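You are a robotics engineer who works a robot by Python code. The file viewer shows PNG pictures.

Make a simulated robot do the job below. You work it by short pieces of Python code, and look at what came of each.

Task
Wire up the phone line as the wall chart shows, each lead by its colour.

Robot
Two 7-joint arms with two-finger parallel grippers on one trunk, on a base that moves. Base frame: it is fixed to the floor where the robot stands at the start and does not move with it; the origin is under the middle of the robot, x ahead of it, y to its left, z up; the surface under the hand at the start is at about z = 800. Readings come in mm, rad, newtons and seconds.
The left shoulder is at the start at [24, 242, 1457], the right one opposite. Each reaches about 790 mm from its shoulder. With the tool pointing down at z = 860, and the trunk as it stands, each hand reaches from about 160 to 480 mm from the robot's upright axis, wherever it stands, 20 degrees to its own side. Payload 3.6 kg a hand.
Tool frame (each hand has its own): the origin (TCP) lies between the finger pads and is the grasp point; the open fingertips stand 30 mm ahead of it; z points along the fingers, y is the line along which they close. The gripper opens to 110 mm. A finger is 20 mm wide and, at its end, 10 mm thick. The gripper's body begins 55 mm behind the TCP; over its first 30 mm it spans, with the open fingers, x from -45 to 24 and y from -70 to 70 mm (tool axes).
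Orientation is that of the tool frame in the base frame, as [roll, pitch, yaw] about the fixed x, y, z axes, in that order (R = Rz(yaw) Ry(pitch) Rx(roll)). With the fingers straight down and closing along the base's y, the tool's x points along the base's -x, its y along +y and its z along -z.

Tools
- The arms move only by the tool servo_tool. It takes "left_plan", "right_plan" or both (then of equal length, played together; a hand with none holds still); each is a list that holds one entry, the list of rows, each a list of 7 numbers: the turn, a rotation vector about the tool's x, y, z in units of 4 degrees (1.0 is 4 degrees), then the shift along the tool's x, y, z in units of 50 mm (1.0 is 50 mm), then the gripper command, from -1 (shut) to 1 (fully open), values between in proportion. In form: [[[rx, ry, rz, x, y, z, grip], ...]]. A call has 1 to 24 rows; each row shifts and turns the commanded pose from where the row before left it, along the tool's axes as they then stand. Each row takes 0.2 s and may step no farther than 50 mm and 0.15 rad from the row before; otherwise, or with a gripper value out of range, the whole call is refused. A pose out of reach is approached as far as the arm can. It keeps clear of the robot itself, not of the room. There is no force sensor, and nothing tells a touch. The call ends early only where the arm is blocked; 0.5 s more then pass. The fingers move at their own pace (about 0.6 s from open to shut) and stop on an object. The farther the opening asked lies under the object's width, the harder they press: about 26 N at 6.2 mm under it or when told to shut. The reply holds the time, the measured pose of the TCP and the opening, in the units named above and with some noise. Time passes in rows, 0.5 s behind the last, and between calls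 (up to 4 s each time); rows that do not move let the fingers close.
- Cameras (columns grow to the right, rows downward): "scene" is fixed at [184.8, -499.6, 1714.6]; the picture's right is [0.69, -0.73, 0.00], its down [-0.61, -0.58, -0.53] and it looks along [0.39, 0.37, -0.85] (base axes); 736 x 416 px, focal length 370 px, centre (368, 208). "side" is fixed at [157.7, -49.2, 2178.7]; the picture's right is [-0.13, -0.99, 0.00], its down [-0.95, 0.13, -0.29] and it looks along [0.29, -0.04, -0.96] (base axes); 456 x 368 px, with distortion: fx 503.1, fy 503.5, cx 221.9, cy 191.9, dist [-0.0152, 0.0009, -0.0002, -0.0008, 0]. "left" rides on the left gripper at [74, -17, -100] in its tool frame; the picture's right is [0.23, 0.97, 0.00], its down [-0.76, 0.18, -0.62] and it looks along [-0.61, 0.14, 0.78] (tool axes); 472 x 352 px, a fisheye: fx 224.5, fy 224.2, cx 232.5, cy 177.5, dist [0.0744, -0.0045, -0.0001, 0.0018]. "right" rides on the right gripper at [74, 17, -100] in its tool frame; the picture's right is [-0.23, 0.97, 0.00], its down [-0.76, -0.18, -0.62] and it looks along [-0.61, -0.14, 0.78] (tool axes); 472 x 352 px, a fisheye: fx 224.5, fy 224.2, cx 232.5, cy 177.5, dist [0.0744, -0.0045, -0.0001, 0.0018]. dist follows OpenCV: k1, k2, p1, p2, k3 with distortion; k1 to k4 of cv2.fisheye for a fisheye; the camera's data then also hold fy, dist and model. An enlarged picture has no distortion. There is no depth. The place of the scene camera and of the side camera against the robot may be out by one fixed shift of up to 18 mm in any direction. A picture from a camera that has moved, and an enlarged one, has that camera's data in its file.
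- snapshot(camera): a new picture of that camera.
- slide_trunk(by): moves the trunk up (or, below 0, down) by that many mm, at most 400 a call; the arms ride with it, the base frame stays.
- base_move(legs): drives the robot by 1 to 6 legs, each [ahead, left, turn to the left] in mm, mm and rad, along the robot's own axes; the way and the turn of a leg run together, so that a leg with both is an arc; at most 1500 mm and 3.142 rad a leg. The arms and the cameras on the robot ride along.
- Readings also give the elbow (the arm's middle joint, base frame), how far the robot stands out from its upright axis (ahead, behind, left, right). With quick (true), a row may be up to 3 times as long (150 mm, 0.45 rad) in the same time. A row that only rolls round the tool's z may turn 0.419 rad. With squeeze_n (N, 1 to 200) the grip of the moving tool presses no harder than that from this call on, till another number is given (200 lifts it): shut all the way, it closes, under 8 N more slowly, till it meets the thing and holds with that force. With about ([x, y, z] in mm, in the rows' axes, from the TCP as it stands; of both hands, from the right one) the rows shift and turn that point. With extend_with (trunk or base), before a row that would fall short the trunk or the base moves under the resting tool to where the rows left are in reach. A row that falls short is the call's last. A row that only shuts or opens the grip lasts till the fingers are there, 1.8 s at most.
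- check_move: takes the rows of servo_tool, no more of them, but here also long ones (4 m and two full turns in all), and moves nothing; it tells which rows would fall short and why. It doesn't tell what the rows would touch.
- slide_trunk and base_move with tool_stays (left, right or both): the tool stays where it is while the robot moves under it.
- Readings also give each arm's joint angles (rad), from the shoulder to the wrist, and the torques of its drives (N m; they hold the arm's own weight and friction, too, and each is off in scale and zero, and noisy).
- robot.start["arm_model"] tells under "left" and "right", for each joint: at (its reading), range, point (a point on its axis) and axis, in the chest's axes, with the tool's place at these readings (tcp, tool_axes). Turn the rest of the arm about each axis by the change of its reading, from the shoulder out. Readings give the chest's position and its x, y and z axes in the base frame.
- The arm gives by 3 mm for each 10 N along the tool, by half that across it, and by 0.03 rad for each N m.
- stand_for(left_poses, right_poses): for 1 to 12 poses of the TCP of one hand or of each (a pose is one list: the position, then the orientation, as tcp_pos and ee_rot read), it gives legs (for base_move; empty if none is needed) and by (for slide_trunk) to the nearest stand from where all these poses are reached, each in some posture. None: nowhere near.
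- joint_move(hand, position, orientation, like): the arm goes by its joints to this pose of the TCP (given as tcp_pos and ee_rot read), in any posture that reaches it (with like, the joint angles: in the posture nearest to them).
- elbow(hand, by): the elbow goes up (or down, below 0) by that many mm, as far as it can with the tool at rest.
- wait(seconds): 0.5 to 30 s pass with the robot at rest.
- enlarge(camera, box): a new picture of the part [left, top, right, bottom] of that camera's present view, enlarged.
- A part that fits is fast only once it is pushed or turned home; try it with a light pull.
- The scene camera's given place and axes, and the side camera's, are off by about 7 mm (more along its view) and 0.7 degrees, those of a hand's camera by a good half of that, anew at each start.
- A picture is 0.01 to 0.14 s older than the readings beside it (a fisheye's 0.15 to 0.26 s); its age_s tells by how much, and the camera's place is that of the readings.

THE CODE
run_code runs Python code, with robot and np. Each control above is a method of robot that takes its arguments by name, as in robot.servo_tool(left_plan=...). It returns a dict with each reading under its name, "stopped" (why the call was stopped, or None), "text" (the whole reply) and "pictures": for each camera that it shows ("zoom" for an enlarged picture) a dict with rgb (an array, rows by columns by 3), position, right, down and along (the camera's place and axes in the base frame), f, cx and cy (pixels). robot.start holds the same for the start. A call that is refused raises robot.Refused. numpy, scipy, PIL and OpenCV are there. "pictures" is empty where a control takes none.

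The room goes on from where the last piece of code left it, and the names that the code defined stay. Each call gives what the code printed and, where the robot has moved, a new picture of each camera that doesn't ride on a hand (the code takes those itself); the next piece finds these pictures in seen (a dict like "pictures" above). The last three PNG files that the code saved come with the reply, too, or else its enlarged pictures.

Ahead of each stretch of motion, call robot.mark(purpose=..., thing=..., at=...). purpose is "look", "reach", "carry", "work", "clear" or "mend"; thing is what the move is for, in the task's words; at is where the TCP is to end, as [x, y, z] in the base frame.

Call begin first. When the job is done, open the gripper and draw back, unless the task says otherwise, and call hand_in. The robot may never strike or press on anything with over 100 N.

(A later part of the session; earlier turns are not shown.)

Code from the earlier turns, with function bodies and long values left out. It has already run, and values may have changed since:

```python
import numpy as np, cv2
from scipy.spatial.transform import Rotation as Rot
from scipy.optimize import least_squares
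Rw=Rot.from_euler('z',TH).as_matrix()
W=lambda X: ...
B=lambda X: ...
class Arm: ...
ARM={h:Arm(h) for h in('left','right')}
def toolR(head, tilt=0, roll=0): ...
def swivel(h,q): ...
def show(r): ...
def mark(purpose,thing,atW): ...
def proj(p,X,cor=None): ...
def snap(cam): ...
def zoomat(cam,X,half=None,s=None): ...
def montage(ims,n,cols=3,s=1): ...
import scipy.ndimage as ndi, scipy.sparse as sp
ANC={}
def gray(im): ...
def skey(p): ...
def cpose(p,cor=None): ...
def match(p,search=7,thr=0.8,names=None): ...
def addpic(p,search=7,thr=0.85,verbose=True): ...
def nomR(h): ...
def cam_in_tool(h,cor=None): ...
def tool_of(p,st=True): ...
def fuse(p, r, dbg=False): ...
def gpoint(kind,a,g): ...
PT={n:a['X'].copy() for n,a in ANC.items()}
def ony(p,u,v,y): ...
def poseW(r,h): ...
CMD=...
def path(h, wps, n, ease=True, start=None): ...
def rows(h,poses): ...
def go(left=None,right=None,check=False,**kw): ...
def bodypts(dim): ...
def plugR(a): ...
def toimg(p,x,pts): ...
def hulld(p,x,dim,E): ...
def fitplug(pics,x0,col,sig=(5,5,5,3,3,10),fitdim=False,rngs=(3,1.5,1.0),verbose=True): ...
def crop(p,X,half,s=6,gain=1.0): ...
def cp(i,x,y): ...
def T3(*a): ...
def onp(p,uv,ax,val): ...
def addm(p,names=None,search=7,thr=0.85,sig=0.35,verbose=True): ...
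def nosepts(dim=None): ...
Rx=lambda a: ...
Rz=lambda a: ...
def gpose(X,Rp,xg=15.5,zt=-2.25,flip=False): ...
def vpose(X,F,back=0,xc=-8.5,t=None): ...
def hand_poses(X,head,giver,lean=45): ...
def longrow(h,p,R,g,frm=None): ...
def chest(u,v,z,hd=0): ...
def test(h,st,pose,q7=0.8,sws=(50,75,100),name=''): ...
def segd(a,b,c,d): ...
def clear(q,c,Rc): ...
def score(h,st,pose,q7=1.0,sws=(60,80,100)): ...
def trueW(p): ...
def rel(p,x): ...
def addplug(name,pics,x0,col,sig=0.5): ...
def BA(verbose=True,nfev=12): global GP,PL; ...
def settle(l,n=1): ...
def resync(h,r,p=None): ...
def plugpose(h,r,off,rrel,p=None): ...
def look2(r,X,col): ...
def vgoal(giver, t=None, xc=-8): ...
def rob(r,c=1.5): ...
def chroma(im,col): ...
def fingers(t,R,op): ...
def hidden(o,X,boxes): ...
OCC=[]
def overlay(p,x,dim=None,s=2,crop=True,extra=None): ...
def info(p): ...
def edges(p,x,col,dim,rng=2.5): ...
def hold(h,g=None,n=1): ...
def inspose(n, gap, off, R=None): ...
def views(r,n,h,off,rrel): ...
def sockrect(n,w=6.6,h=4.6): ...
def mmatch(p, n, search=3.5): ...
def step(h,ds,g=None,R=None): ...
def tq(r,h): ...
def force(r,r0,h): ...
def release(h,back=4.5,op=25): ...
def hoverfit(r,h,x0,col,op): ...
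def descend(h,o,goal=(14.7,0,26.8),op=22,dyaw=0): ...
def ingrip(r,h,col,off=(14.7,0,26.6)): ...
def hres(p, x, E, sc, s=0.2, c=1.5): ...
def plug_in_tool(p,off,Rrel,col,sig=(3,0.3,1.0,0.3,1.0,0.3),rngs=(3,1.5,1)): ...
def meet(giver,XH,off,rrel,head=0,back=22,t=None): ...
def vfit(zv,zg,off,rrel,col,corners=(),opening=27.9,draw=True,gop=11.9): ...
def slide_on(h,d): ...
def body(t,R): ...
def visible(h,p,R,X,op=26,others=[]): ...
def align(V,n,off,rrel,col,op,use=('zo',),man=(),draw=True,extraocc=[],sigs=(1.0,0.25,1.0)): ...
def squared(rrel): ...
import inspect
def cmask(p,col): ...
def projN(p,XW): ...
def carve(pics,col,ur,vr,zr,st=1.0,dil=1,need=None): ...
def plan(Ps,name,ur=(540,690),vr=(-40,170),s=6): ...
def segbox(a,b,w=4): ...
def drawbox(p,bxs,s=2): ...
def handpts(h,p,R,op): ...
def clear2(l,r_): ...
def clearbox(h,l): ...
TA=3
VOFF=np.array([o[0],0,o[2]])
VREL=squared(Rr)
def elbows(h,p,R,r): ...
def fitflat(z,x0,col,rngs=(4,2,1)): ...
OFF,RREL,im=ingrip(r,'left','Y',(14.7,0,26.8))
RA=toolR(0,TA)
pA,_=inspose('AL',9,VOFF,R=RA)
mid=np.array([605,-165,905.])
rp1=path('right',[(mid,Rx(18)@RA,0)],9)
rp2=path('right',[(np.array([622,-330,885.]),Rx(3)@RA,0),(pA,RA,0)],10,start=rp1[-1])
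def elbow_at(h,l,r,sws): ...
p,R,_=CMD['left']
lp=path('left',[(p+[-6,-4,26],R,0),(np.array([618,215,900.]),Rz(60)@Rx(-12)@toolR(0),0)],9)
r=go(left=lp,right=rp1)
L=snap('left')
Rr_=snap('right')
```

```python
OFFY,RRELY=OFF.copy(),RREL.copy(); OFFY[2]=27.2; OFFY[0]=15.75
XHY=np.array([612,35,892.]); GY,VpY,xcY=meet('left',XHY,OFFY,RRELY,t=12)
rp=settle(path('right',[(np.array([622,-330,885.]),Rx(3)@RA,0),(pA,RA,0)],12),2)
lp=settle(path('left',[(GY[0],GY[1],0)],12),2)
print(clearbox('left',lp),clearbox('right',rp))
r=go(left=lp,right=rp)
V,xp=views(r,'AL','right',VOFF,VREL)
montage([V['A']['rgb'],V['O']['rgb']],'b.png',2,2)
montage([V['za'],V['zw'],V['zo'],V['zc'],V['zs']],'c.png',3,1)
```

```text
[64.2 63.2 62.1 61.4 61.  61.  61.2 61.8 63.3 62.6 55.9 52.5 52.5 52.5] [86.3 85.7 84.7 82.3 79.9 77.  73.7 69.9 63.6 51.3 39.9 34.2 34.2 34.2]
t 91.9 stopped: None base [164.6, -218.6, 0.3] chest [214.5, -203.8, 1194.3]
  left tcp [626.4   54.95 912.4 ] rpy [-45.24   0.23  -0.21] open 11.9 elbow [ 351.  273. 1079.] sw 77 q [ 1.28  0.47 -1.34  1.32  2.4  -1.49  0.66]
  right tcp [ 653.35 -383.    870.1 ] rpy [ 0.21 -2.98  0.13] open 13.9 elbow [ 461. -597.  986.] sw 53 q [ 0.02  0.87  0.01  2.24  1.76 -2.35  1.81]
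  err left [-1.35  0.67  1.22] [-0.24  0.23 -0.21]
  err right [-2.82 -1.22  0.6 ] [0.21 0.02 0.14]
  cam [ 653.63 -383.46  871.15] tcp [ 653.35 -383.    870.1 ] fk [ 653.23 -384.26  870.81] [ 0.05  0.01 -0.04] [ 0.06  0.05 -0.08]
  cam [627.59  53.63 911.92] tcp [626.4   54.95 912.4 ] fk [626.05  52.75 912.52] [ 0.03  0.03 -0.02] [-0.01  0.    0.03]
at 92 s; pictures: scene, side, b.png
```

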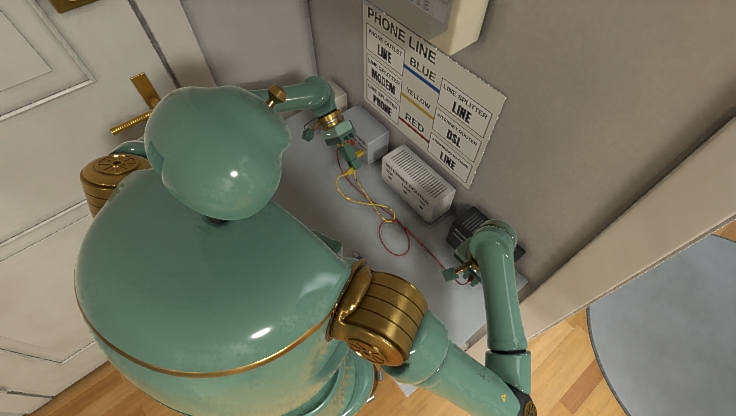

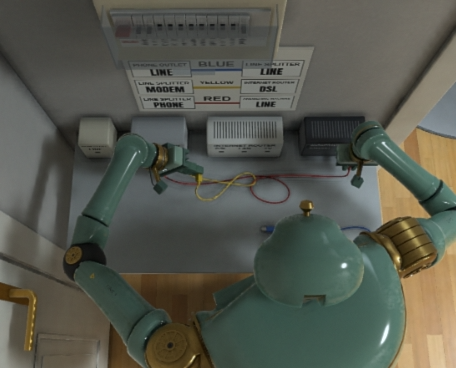

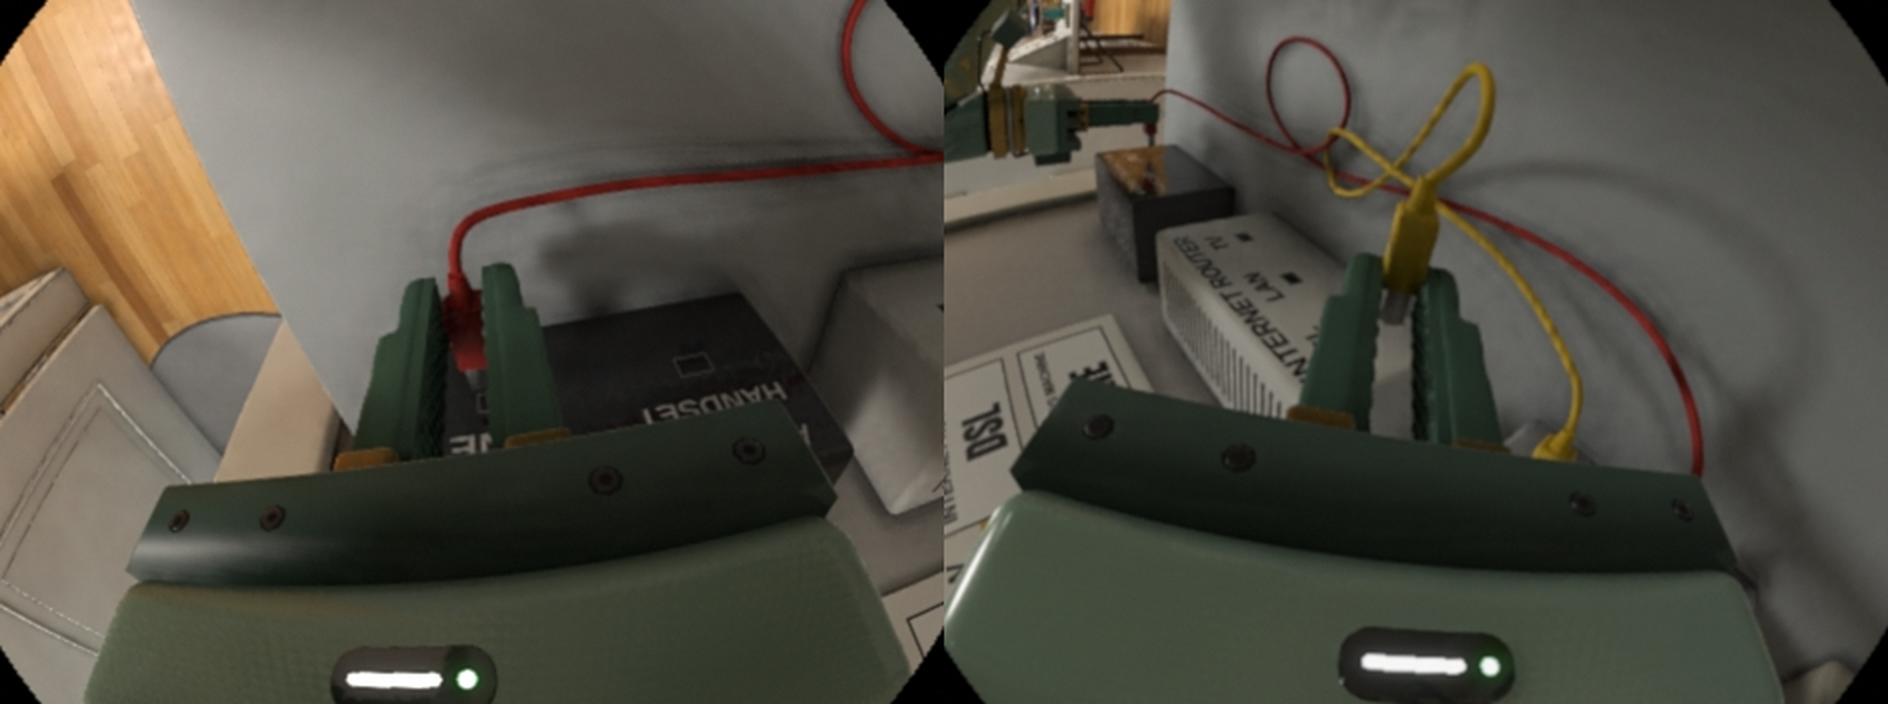

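```python
d,x,o2=align(V,'AL',VOFF,VREL,'R',13.9,use=('zo',))
zo2=zoomat('left',B(PT['AL']-[18,0,0]),half=22,s=V['O'])
montage([V['zw'],zo2],'b.png',2,2)
print(list(ANC.keys()),{k:PT[k] for k in PT})
```

```text
mmatch failed 0.2868444994515938
tip-socket [-10.83  -2.43   2.38] sd [1.06 1.36 1.1 ] plug rpy [-89.67  -0.22  -0.02] in-hand [-0.3   0.15 -0.08 -0.16 -0.09  0.21] shifts [ 0.41 -0.99  0.54 -0.41  0.99 -0.54] n {'A': 31, 'zo': 34} [] max 1.4
['O', 'Ot', 'Ou', 'SL', 'SP', 'SM', 'St1', 'St2', 'St3', 'Su1', 'Su2', 'Su3', 'DSL', 'LAN', 'TV', 'Rt1', 'Rt2', 'Rt3', 'Ru1', 'Ru2', 'Ru3', 'Ru4', 'AH', 'AL', 'At1', 'At2', 'At3', 'Au1', 'Au2', 'Au3', 'Au4'] {'O': array([703.64, 323.  , 845.22]), 'Ot': array([703.95, 323.17, 866.4 ]), 'Ou': array([703.93, 306.27, 887.92]), 'SL': array([703.51, 195.93, 845.22]), 'SP': array([703.45, 147.94, 845.21]), 'SM': array([703.41,  99.99, 845.2 ]), 'St1': array([703.82, 195.96, 866.5 ]), 'St2': array([703.76, 147.7 , 866.53]), 'St3': array([703.73,  99.89, 866.49]), 'Su1': array([703.82, 190.59, 887.61]), 'Su2': array([703.75, 149.68, 887.69]), 'Su3': array([703.77, 103.91, 887.62]), 'DSL': array([703.27, -26.67, 845.24]), 'LAN': array([703.11, -91.91, 845.19]), 'TV': array([ 703.12, -156.96,  845.22]), 'Rt1': array([703.69, -26.63, 866.18]), 'Rt2': array([703.3 , -92.06, 866.38]), 'Rt3': array([ 703.45, -156.65,  866.14]), 'Ru1': array([703.5 , -27.03, 888.4 ]), 'Ru2': array([703.49, -78.71, 887.91]), 'Ru3': array([ 703.46, -118.6 ,  887.84]), 'Ru4': array([ 703.45, -158.43,  887.71]), 'AH': array([ 702.97, -301.84,  845.21]), 'AL': array([ 702.9 , -381.78,  845.22]), 'At1': array([ 703.34, -286.08,  866.18]), 'At2': array([ 703.29, -318.01,  866.22]), 'At3': array([ 703.21, -381.66,  866.3 ]), 'Au1': array([ 703.34, -288.06,  887.73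]), 'Au2': array([ 703.29, -331.97,  887.76]), 'Au3': array([ 703.24, -367.87,  887.81]), 'Au4': array([ 703.2 , -395.82,  887.91]), 'Bf': array([ 486.48, -163.3 ,  807.65]), 'Bn': array([ 446.55, -163.76,  807.64]), 'Rf': array([643.89,  43.43, 807.23]), 'Rn': array([603.08,  42.56, 808.14]), 'Yf': array([660.46, 268.21, 807.58]), 'Yn': array([620.38, 267.43, 807.55]), 'blL': array([ 785.79,   41.94, 1144.18]), 'blR': array([ 784.11,  -76.65, 1146.64]), 'chBL': array([790.  , 196.31, 929.13]), 'chTR': array([ 786.09, -226.9 , 1235.43]), 'yeL': array([ 786.58,   41.  , 1061.41]), 'yeR': array([ 782.58,  -77.1 , 1067.05])}
at 92 s; pictures: a.png, b.png
```

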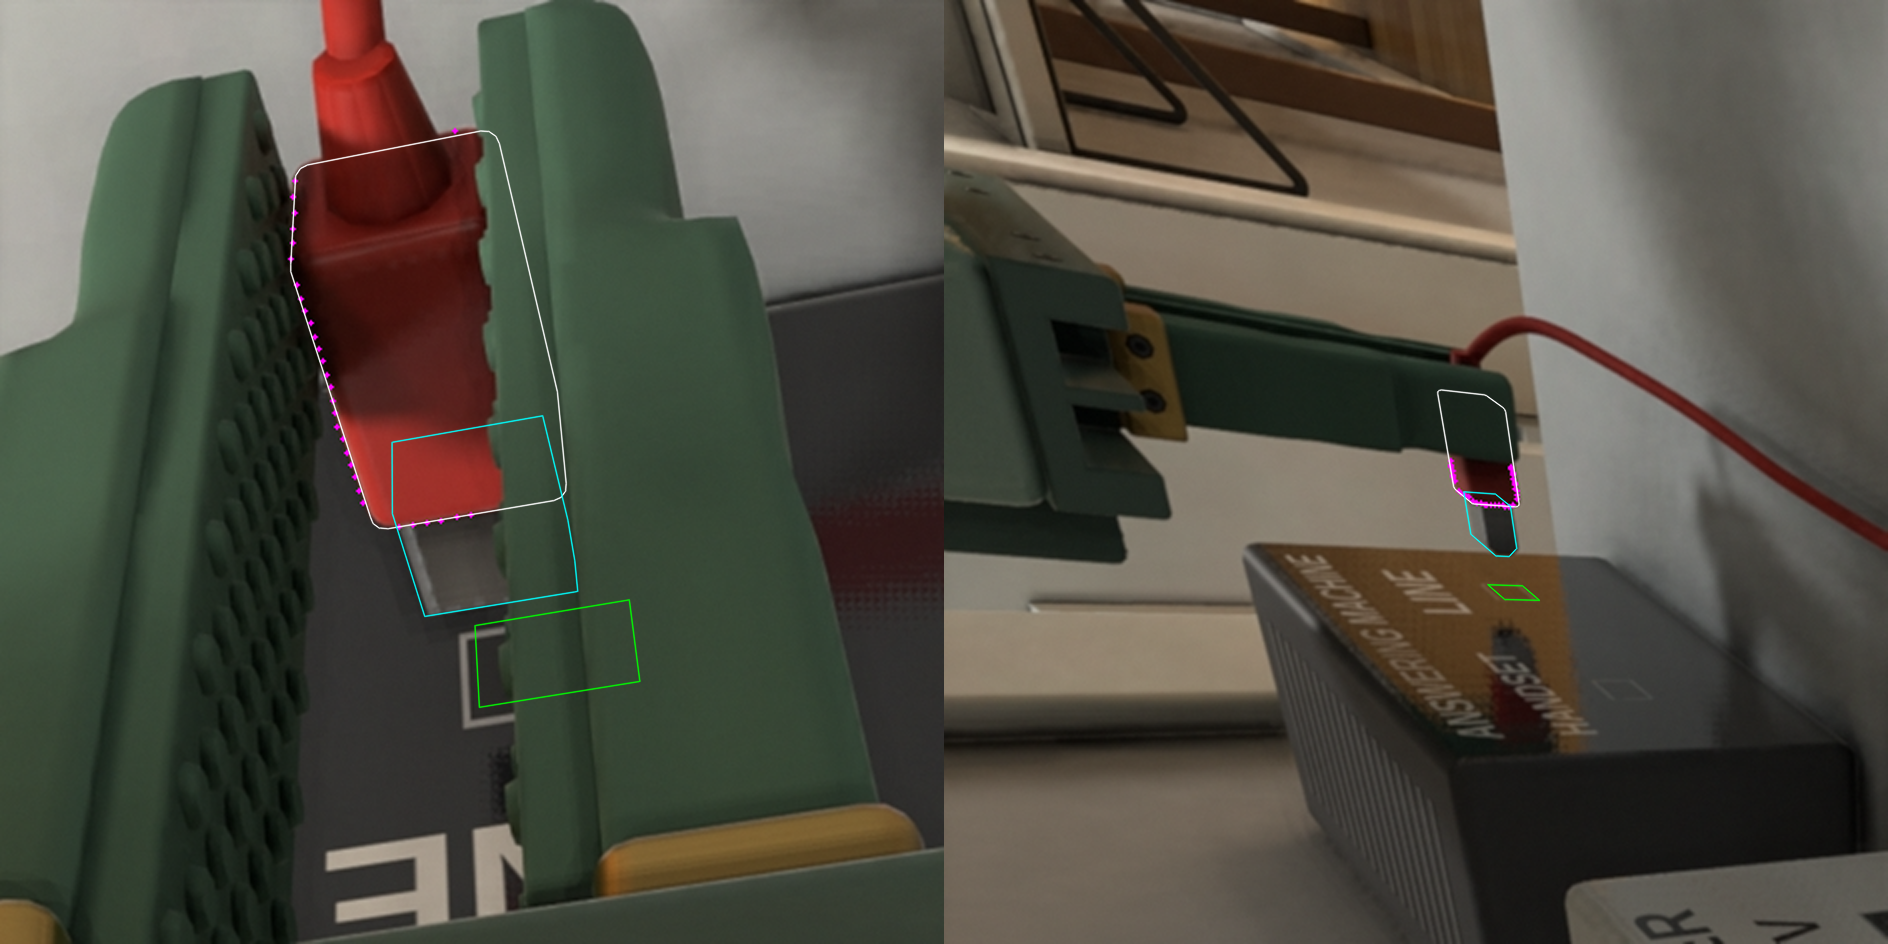

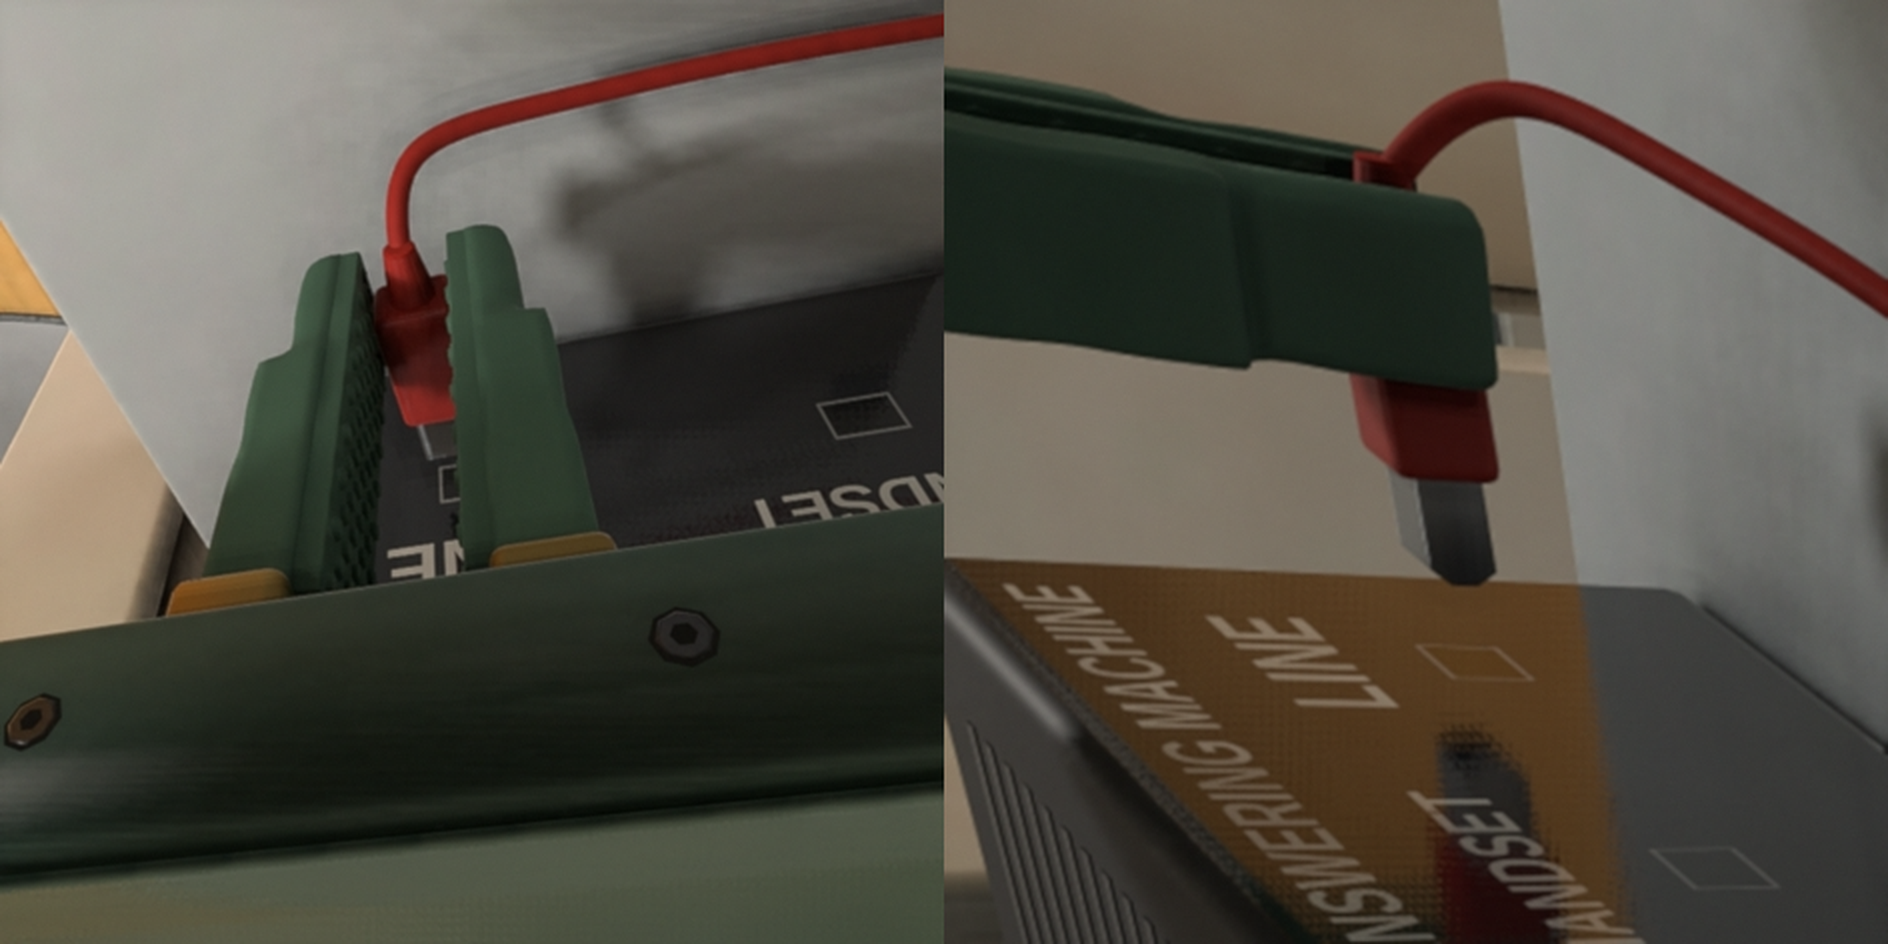

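```python
def framefit(p,n,hw=7.1,hh=5.1,search=4,occ=True,size=False):
    g=ndi.gaussian_filter(p['rgb'].astype(float).mean(2),0.8); o_,R_=cpose(p); oW=W(o_)
    def pts(dv,dz,hw,hh,e=0):
        a=np.linspace(-1,1,25); hw=hw+e; hh=hh+e
        q=np.vstack([np.c_[a*hw,0*a+hh],np.c_[a*hw,0*a-hh],np.c_[0*a+hw,a*hh],np.c_[0*a-hw,a*hh]]); return PT[n]+np.c_[0*q[:,0],q+[dv,dz]]
    vis=np.ones(100,bool)
    if occ:
        for dd in((-2,0),(2,0),(0,2),(0,-2)): vis&=np.array([not hidden(oW,q,OCC) for q in pts(*dd,hw,hh)])
    def val(P): uv=projN(p,P[vis]); return ndi.map_coordinates(g,[uv[:,1],uv[:,0]],order=1,mode='nearest')
    def sc(y):
        w,h=(y[2],y[3]) if size else (hw,hh)
        c=val(pts(y[0],y[1],w,h)); return -np.clip(c-np.maximum(val(pts(y[0],y[1],w,h,1.3)),val(pts(y[0],y[1],w,h,-1.3))),-20,200).mean()
    best=min(((sc([a,b,hw,hh]),a,b) for a in np.arange(-search,search+.1,.4) for b in np.arange(-search,search+.1,.4)))
    from scipy.optimize import minimize
    y0=[best[1],best[2]]+([hw,hh] if size else []); s=minimize(sc,y0,method='Nelder-Mead',options=dict(initial_simplex=np.vstack([y0,np.array(y0)+0.25*np.eye(len(y0))]),xatol=.01))
    print(n,'frame',s.x,round(-s.fun,1),vis.sum()); return proj(p,B(PT[n]+[0,s.x[0],s.x[1]]))
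src=inspect.getsource(align).replace("def align(V,n,off,rrel,col,op,use=('zo',),","def align(V,n,off,rrel,col,op,use=('zo',),xm=(),").replace("    keys=['A']+list(use)","    M+=list(xm); keys=['A']+list(use)")
exec(src)
t,R=trueW(V['A']); OCC[:]=fingers(t,R,13.9)+body(t,R)
framefit(V['zw'],'AH',size=True); framefit(zo2,'AH',size=True); framefit(zo2,'AL',size=True);
```

```text
AH frame [ 0.32 -0.14  6.88  5.02] 27.2 100
AH frame [-0.35  1.88  6.79  4.91] 9.8 100
AL frame [-0.15  2.27  6.8   4.91] 12.0 100
at 92 s; pictures: none, as the robot has not moved
```

```python
def alignAL(V):
    t,R=trueW(V['A']); OCC[:]=fingers(t,R,13.9)+body(t,R); kw=dict(hw=6.87,hh=4.95)
    V['zo']=zoomat('left',B(PT['AL']-[14,0,0]),half=22,s=V['O'])
    xm=[('A',V['zw'],'AH',framefit(V['zw'],'AH',**kw),0.25),('zo',V['zo'],'AH',framefit(V['zo'],'AH',**kw),0.2)]
    if V.get('see',True): xm+=[('A',V['za'],'AL',framefit(V['za'],'AL',search=2.4,**kw),0.15),('zo',V['zo'],'AL',framefit(V['zo'],'AL',**kw),0.1)]
    return align(V,'AL',VOFF,VREL,'R',13.9,use=('zo',),xm=xm)
d,x,o2=alignAL(V)
```

```text
AH frame [ 0.34 -0.14] 27.0 100
AH frame [-0.08  1.91] 10.7 100
AL frame [0.03 0.33] 66.2 27
AL frame [-0.07  2.29] 13.2 100
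mmatch failed 0.2868444994515938
tip-socket [-10.86  -1.52   1.11] sd [0.14 0.22 0.21] plug rpy [-89.79  -0.14   0.01] in-hand [-0.4   0.13  0.12 -0.04 -0.01  0.18] shifts [ 0.27 -0.07 -0.5  -0.15  0.45 -2.07] n {'A': 31, 'zo': 34} [('zo', 'At3'), ('zo', 'Au2'), ('zo', 'Au3'), ('zo', 'Au4'), ('A', 'AH'), ('zo', 'AH'), ('A', 'AL'), ('zo', 'AL')] max 1.5
at 92 s; pictures: a.png
```

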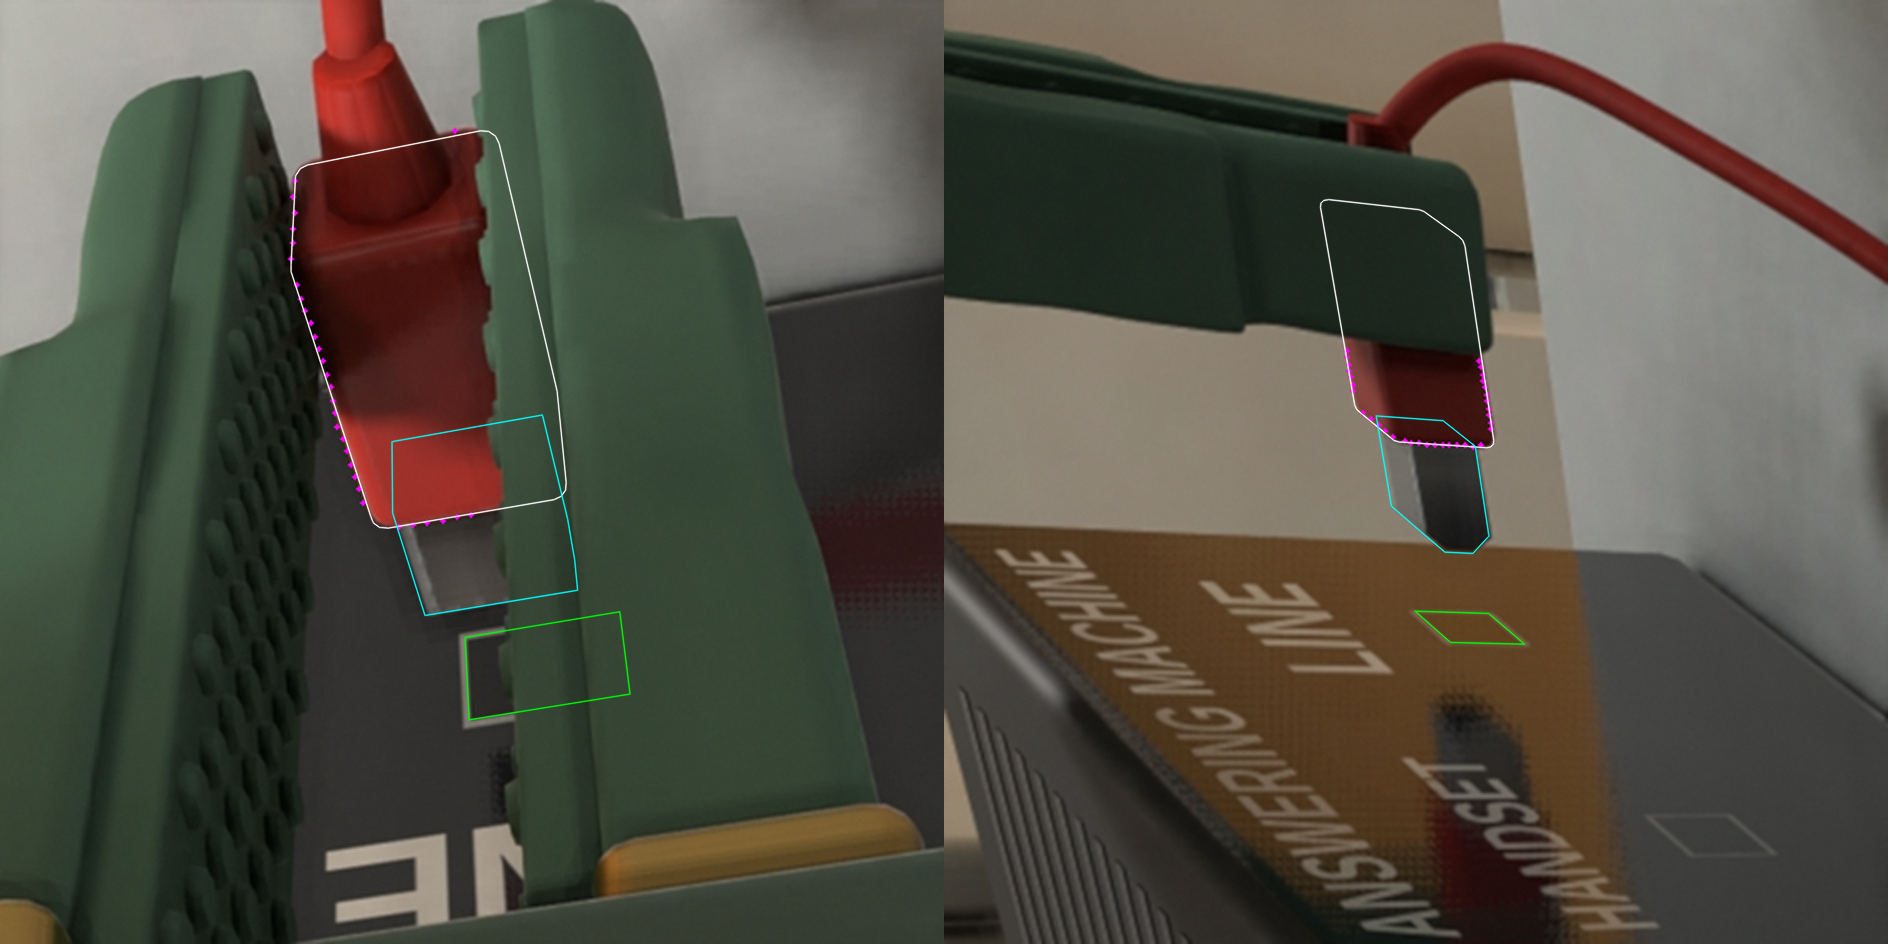

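```python
VOFF=o2.copy()
r=go(right=step('right',[(4,2.0,-1.1),(9,2.0,-1.1),(9,2.0,-1.1),(9,2.0,-1.1)]))
V,xp=views(r,'AL','right',VOFF,VREL); d,x,o2=alignAL(V)
```

```text
t 92.8 stopped: None base [164.6, -218.6, 0.3] chest [214.6, -203.9, 1194.4]
  left tcp [626.56  55.28 912.5 ] rpy [-45.3    0.29  -0.1 ] open 11.9 elbow [ 351.  273. 1079.] sw 77 q [ 1.28  0.47 -1.34  1.32  2.4  -1.48  0.66]
  right tcp [ 663.69 -381.8   870.6 ] rpy [ 0.21 -2.98  0.13] open 13.9 elbow [ 468. -592.  987.] sw 52 q [ 0.06  0.85 -0.01  2.21  1.76 -2.38  1.81]
  err right [-1.48 -2.02  2.2 ] [0.21 0.02 0.14]
  cam [ 662.83 -380.46  869.52] tcp [ 663.69 -381.8   870.6 ] fk [ 662.79 -381.72  870.92] [ 0.06 -0.09 -0.01] [ 0.1  -0.11 -0.06]
  cam [627.73  53.91 911.95] tcp [626.56  55.28 912.5 ] fk [626.29  52.62 912.7 ] [-0.06  0.08  0.02] [-0.07  0.07  0.08]
AH frame [ 0.89 -1.8 ] 28.9 100
AH frame [1.83 0.32] 9.9 100
AL frame [ 0.64 -1.26] 28.5 42
AL frame [2.47 0.3 ] 3.5 100
mmatch failed 0.55740113830886
tip-socket [-1.68  0.86  0.81] sd [0.13 0.22 0.21] plug rpy [-89.78   0.01  -0.02] in-hand [ 0.09  0.02  0.04 -0.07  0.03  0.18] shifts [ 0.38 -0.69  0.96 -0.91  0.59  0.62] n {'A': 31, 'zo': 34} [('A', 'At2'), ('A', 'At1'), ('A', 'At2'), ('zo', 'At3'), ('zo', 'Au2'), ('zo', 'Au3'), ('zo', 'Au4'), ('A', 'AH'), ('zo', 'AH'), ('A', 'AL'), ('zo', 'AL')] max 1.1
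at 93 s; pictures: scene, side, a.png
```

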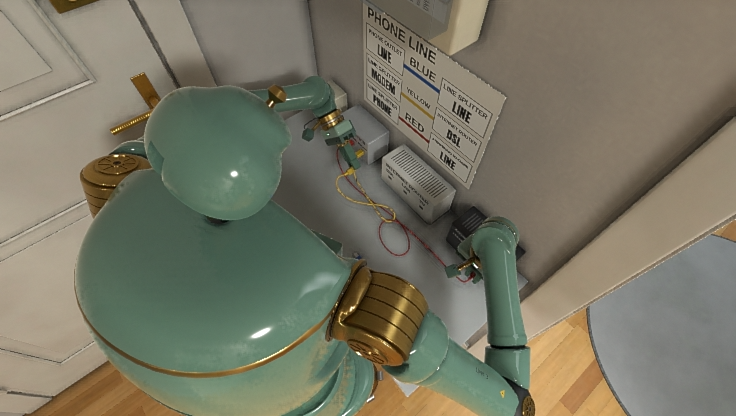

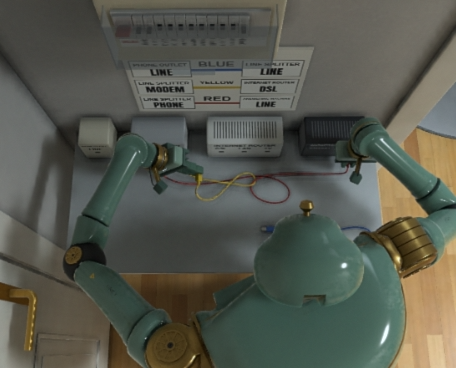

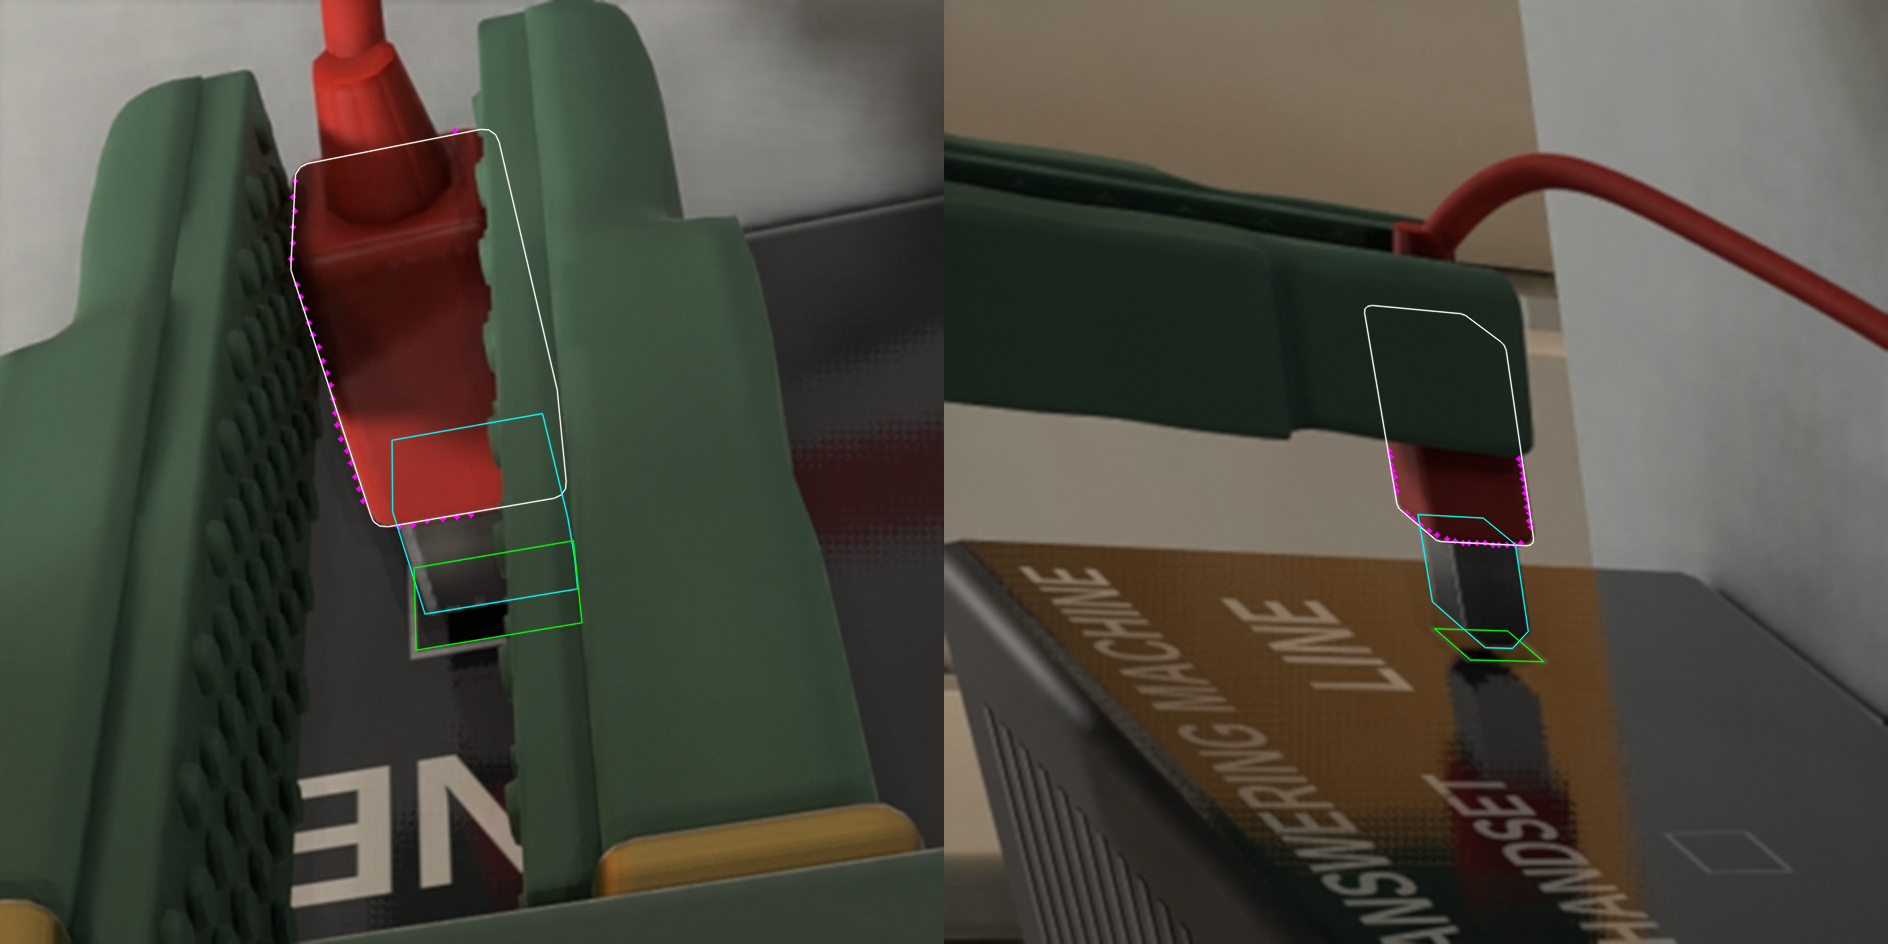

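```python
r0=r
mark('work','red lead plug into answering machine LINE',CMD['right'][0]+[15,-1,-0.8])
r=go(right=step('right',[(0.7,-1.0,-0.9),(2,-1.0,-0.9),(5,-1.0,-0.9),(8.5,-1.0,-0.9),(8.5,-1.0,-0.9)]))
V,xp=views(r,'AL','right',VOFF,VREL); V['see']=False; d,x,o2=alignAL(V); print(force(r,r0,'right'))
```

```text
t 94.1 stopped: None base [164.5, -218.6, 0.3] chest [214.3, -203.9, 1194.4]
  left tcp [626.37  55.15 912.6 ] rpy [-45.3    0.29  -0.1 ] open 11.9 elbow [ 351.  273. 1079.] sw 77 q [ 1.28  0.47 -1.34  1.32  2.4  -1.48  0.66]
  right tcp [ 671.33 -380.86  869.1 ] rpy [ 0.26 -2.58  0.19] open 13.9 elbow [ 473. -590.  985.] sw 51 q [ 0.09  0.85 -0.02  2.17  1.77 -2.38  1.79]
  err right [-2.34 -0.08  1.6 ] [0.26 0.42 0.2 ]
  cam [ 671.26 -381.94  870.56] tcp [ 671.33 -380.86  869.1 ] fk [ 670.84 -382.79  870.58] [-0.03  0.1   0.07] [-0.04  0.03  0.12]
  cam [627.54  53.76 911.96] tcp [626.37  55.15 912.6 ] fk [626.09  52.54 912.79] [-0.06  0.09  0.03] [-0.06  0.06  0.08]
AH frame [-0.52  1.91] 28.9 100
AH frame [3.16 0.49] 11.4 100
mmatch failed 0.34438166661038605
tip-socket [5.12 0.03 0.18] sd [0.19 0.38 0.26] plug rpy [-89.65   0.14  -0.04] in-hand [ 0.08  0.05 -0.22 -0.04 -0.06  0.18] shifts [-1.14 -0.12 -0.87 -1.12  0.03  0.71] n {'A': 31, 'zo': 31} [('A', 'At1'), ('A', 'At2'), ('zo', 'At3'), ('A', 'AH'), ('zo', 'AH')] max 0.8
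[4.69 0.5  0.14]
at 94 s; pictures: scene, side, a.png
```

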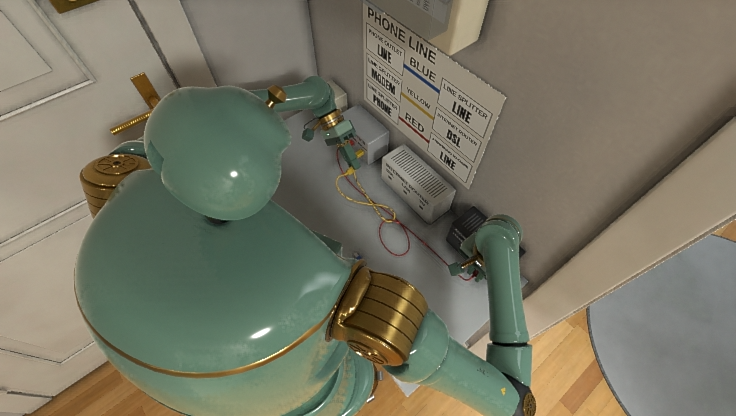

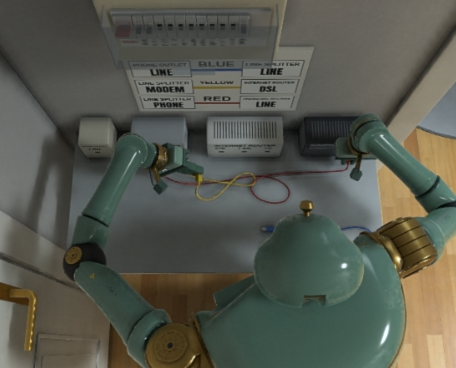

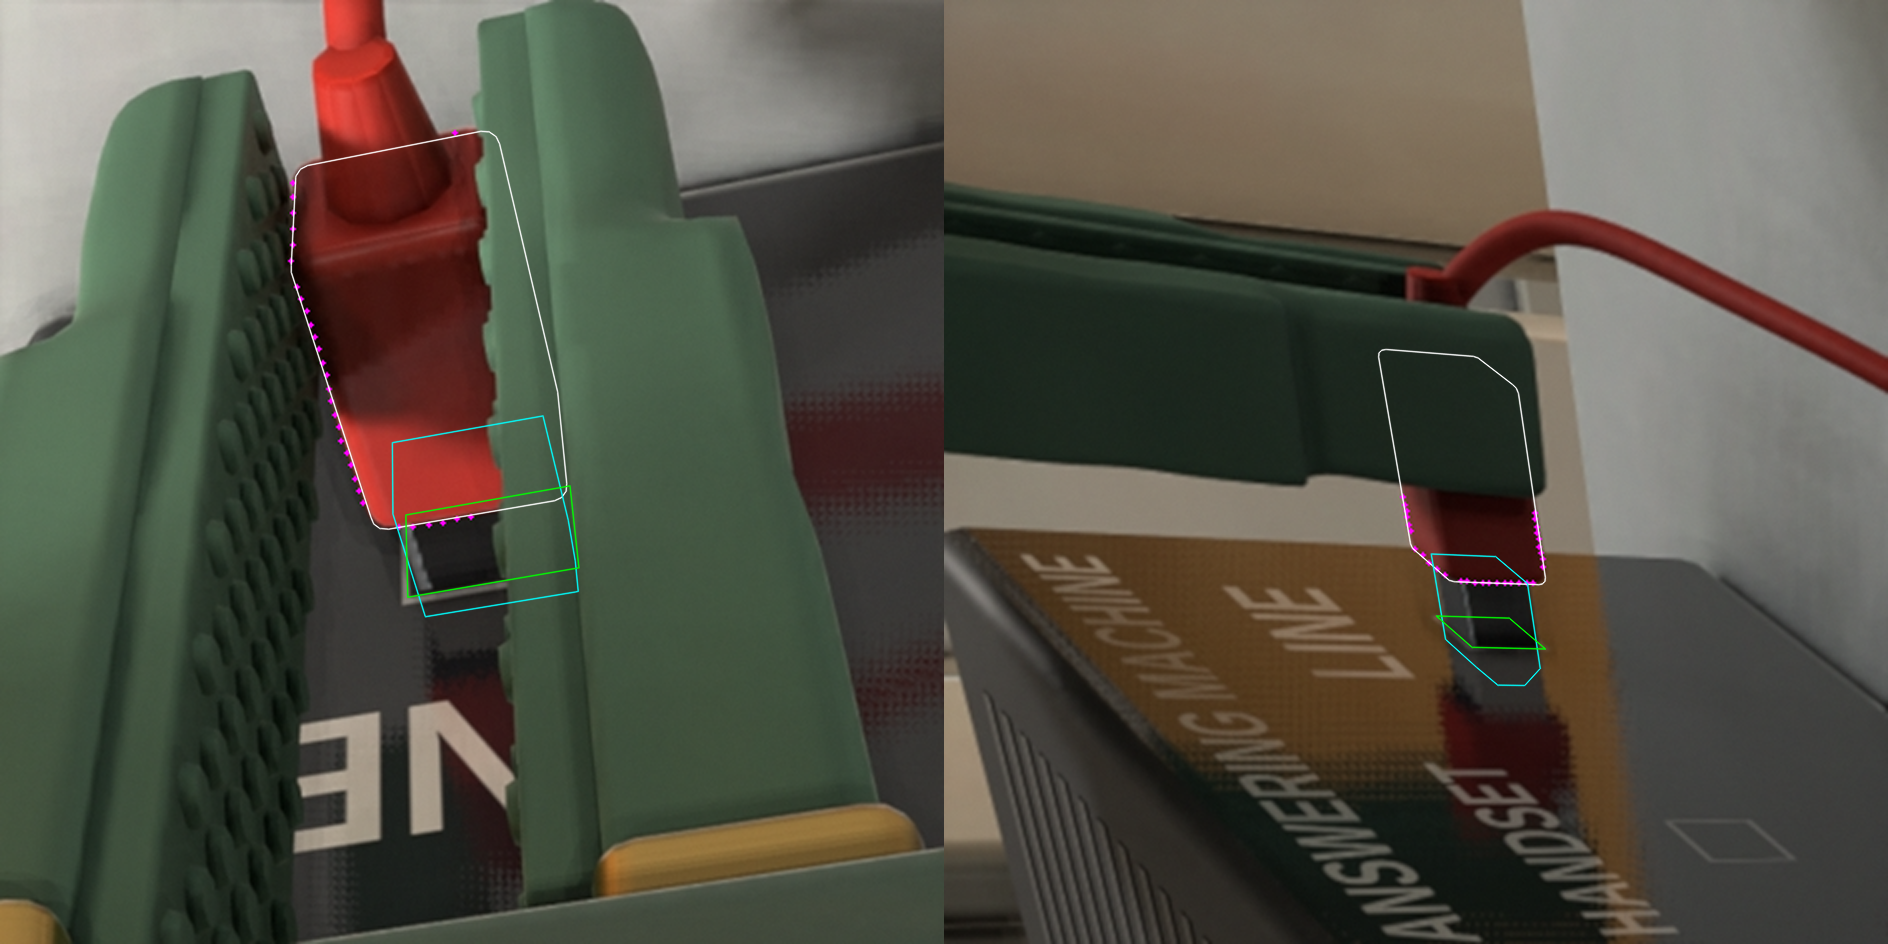

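```python
r=go(right=step('right',[(4,0,0),(8,0,0),(12,0,0),(16,0,0),(16,0,0),(16,0,0)]))
V,xp=views(r,'AL','right',VOFF,VREL); V['see']=False; d,x,o2=alignAL(V); print(force(r,r0,'right'))
```

```text
t 95.3 stopped: None base [164.3, -218.6, 0.3] chest [210.9, -202.8, 1195.6]
  left tcp [624.79  52.72 913.8 ] rpy [-45.18  -0.06  -0.1 ] open 11.9 elbow [ 351.  273. 1079.] sw 77 q [ 1.28  0.47 -1.34  1.32  2.39 -1.48  0.66]
  right tcp [ 678.77 -382.88  870.1 ] rpy [ 0.15 -1.6   0.19] open 13.9 elbow [ 483. -585.  983.] sw 52 q [ 0.14  0.86 -0.05  2.12  1.79 -2.38  1.77]
  err right [-10.9  -2.1   2.6] [0.15 1.4  0.2 ]
  cam [ 679.01 -381.01  870.66] tcp [ 678.77 -382.88  870.1 ] fk [ 678.06 -381.53  870.98] [-0.08  0.11 -0.06] [-0.03  0.09  0.07]
  cam [624.18  53.21 912.66] tcp [624.79  52.72 913.8 ] fk [623.1   52.7  914.26] [-0.05  0.05 -0.08] [-0.06  0.09 -0.15]
AH frame [1.06 0.12] 24.4 100
AH frame [ 2.01 -0.42] 11.2 100
mmatch failed -1.0
tip-socket [15.04  0.46 -0.1 ] sd [0.45 0.41 0.26] plug rpy [-89.74   0.9    0.07] in-hand [-0.47 -0.06 -0.6  -0.01 -0.28  0.18] shifts [ 0.91 -0.57 -1.09 -0.91  0.15  1.18] n {'A': 25, 'zo': 21} [('A', 'At1'), ('A', 'At2'), ('zo', 'At2'), ('zo', 'At3'), ('zo', 'Au2'), ('A', 'AH'), ('zo', 'AH')] max 2.0
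[28.83  2.8  -2.02]
at 95 s; pictures: scene, side, a.png
```

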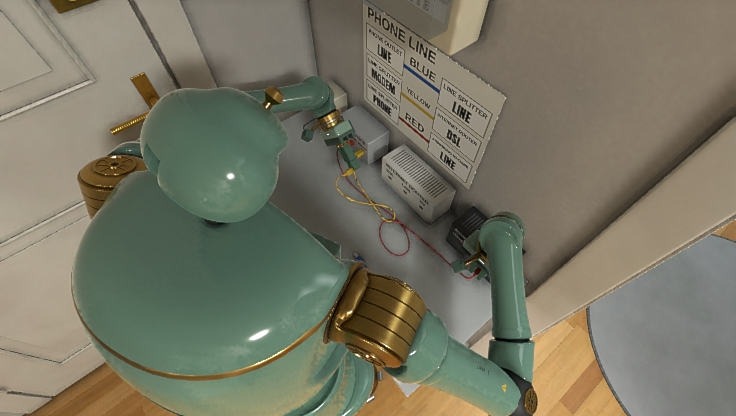

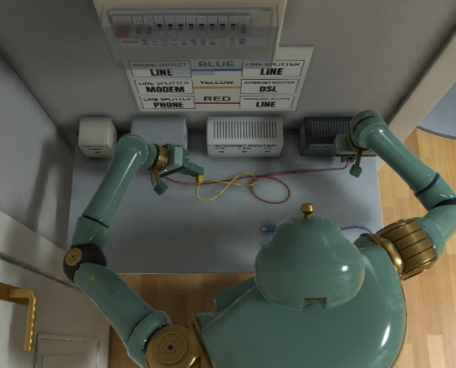

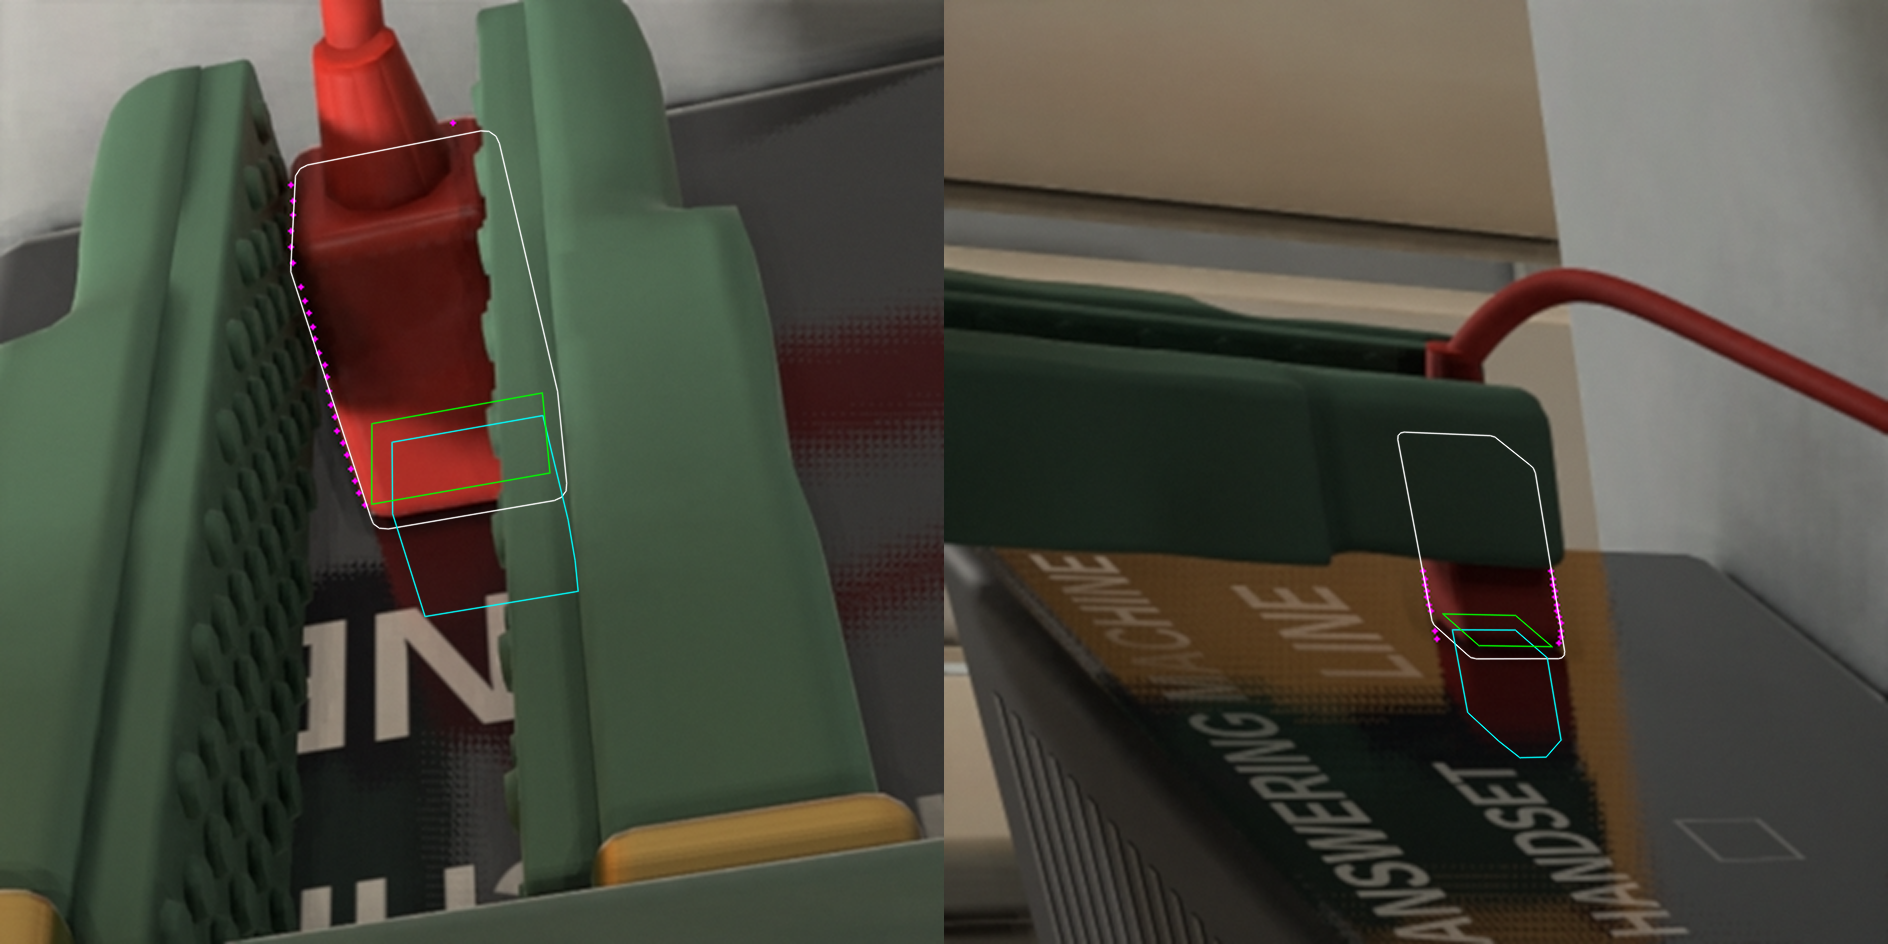

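```python
r=go(right=step('right',[(-5,0,0),(-9.5,0,0),(-12.0,0,0),(-12.0,0,0),(-12.0,0,0)]))
V,xp=views(r,'AL','right',VOFF,VREL); V['see']=False; d,x,o2=alignAL(V); print(force(r,r0,'right'))
montage([V['za'],V['zo']],'b.png',2,2)
```

```text
t 96.4 stopped: None base [164.8, -218.6, 0.3] chest [215.3, -204.0, 1193.1]
  left tcp [628.    53.56 911.8 ] rpy [-45.24   0.06  -0.1 ] open 11.9 elbow [ 351.  273. 1079.] sw 77 q [ 1.28  0.47 -1.34  1.32  2.39 -1.48  0.66]
  right tcp [ 677.52 -381.13  868.9 ] rpy [-0.09 -3.27 -0.04] open 13.9 elbow [ 475. -585.  980.] sw 51 q [ 0.11  0.84 -0.03  2.16  1.76 -2.38  1.78]
  err right [-0.15 -0.35  1.4 ] [-0.09 -0.27 -0.04]
  cam [ 677.84 -381.37  867.97] tcp [ 677.52 -381.13  868.9 ] fk [ 677.25 -381.91  868.03] [ 0.1  -0.06  0.02] [0.1  0.12 0.2 ]
  cam [627.75  52.83 911.87] tcp [628.    53.56 911.8 ] fk [626.9   51.81 911.55] [-0.11 -0.06 -0.1 ] [-0.11 -0.01 -0.05]
AH frame [ 0.41 -2.11] 24.9 100
AH frame [ 0.25 -0.23] 10.6 100
mmatch failed -1.0
tip-socket [13.76  0.25  0.06] sd [0.34 0.41 0.26] plug rpy [-90.17  -0.55  -0.34] in-hand [ 0.27 -0.05 -0.32 -0.01 -0.19  0.28] shifts [ 0.87  0.01  1.1  -0.44  0.66  0.62] n {'A': 25, 'zo': 19} [('A', 'At1'), ('A', 'At2'), ('zo', 'At2'), ('zo', 'At3'), ('zo', 'Au2'), ('A', 'AH'), ('zo', 'AH')] max 1.4
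[-1.25  2.44 -0.46]
at 96 s; pictures: scene, side, a.png, b.png
```

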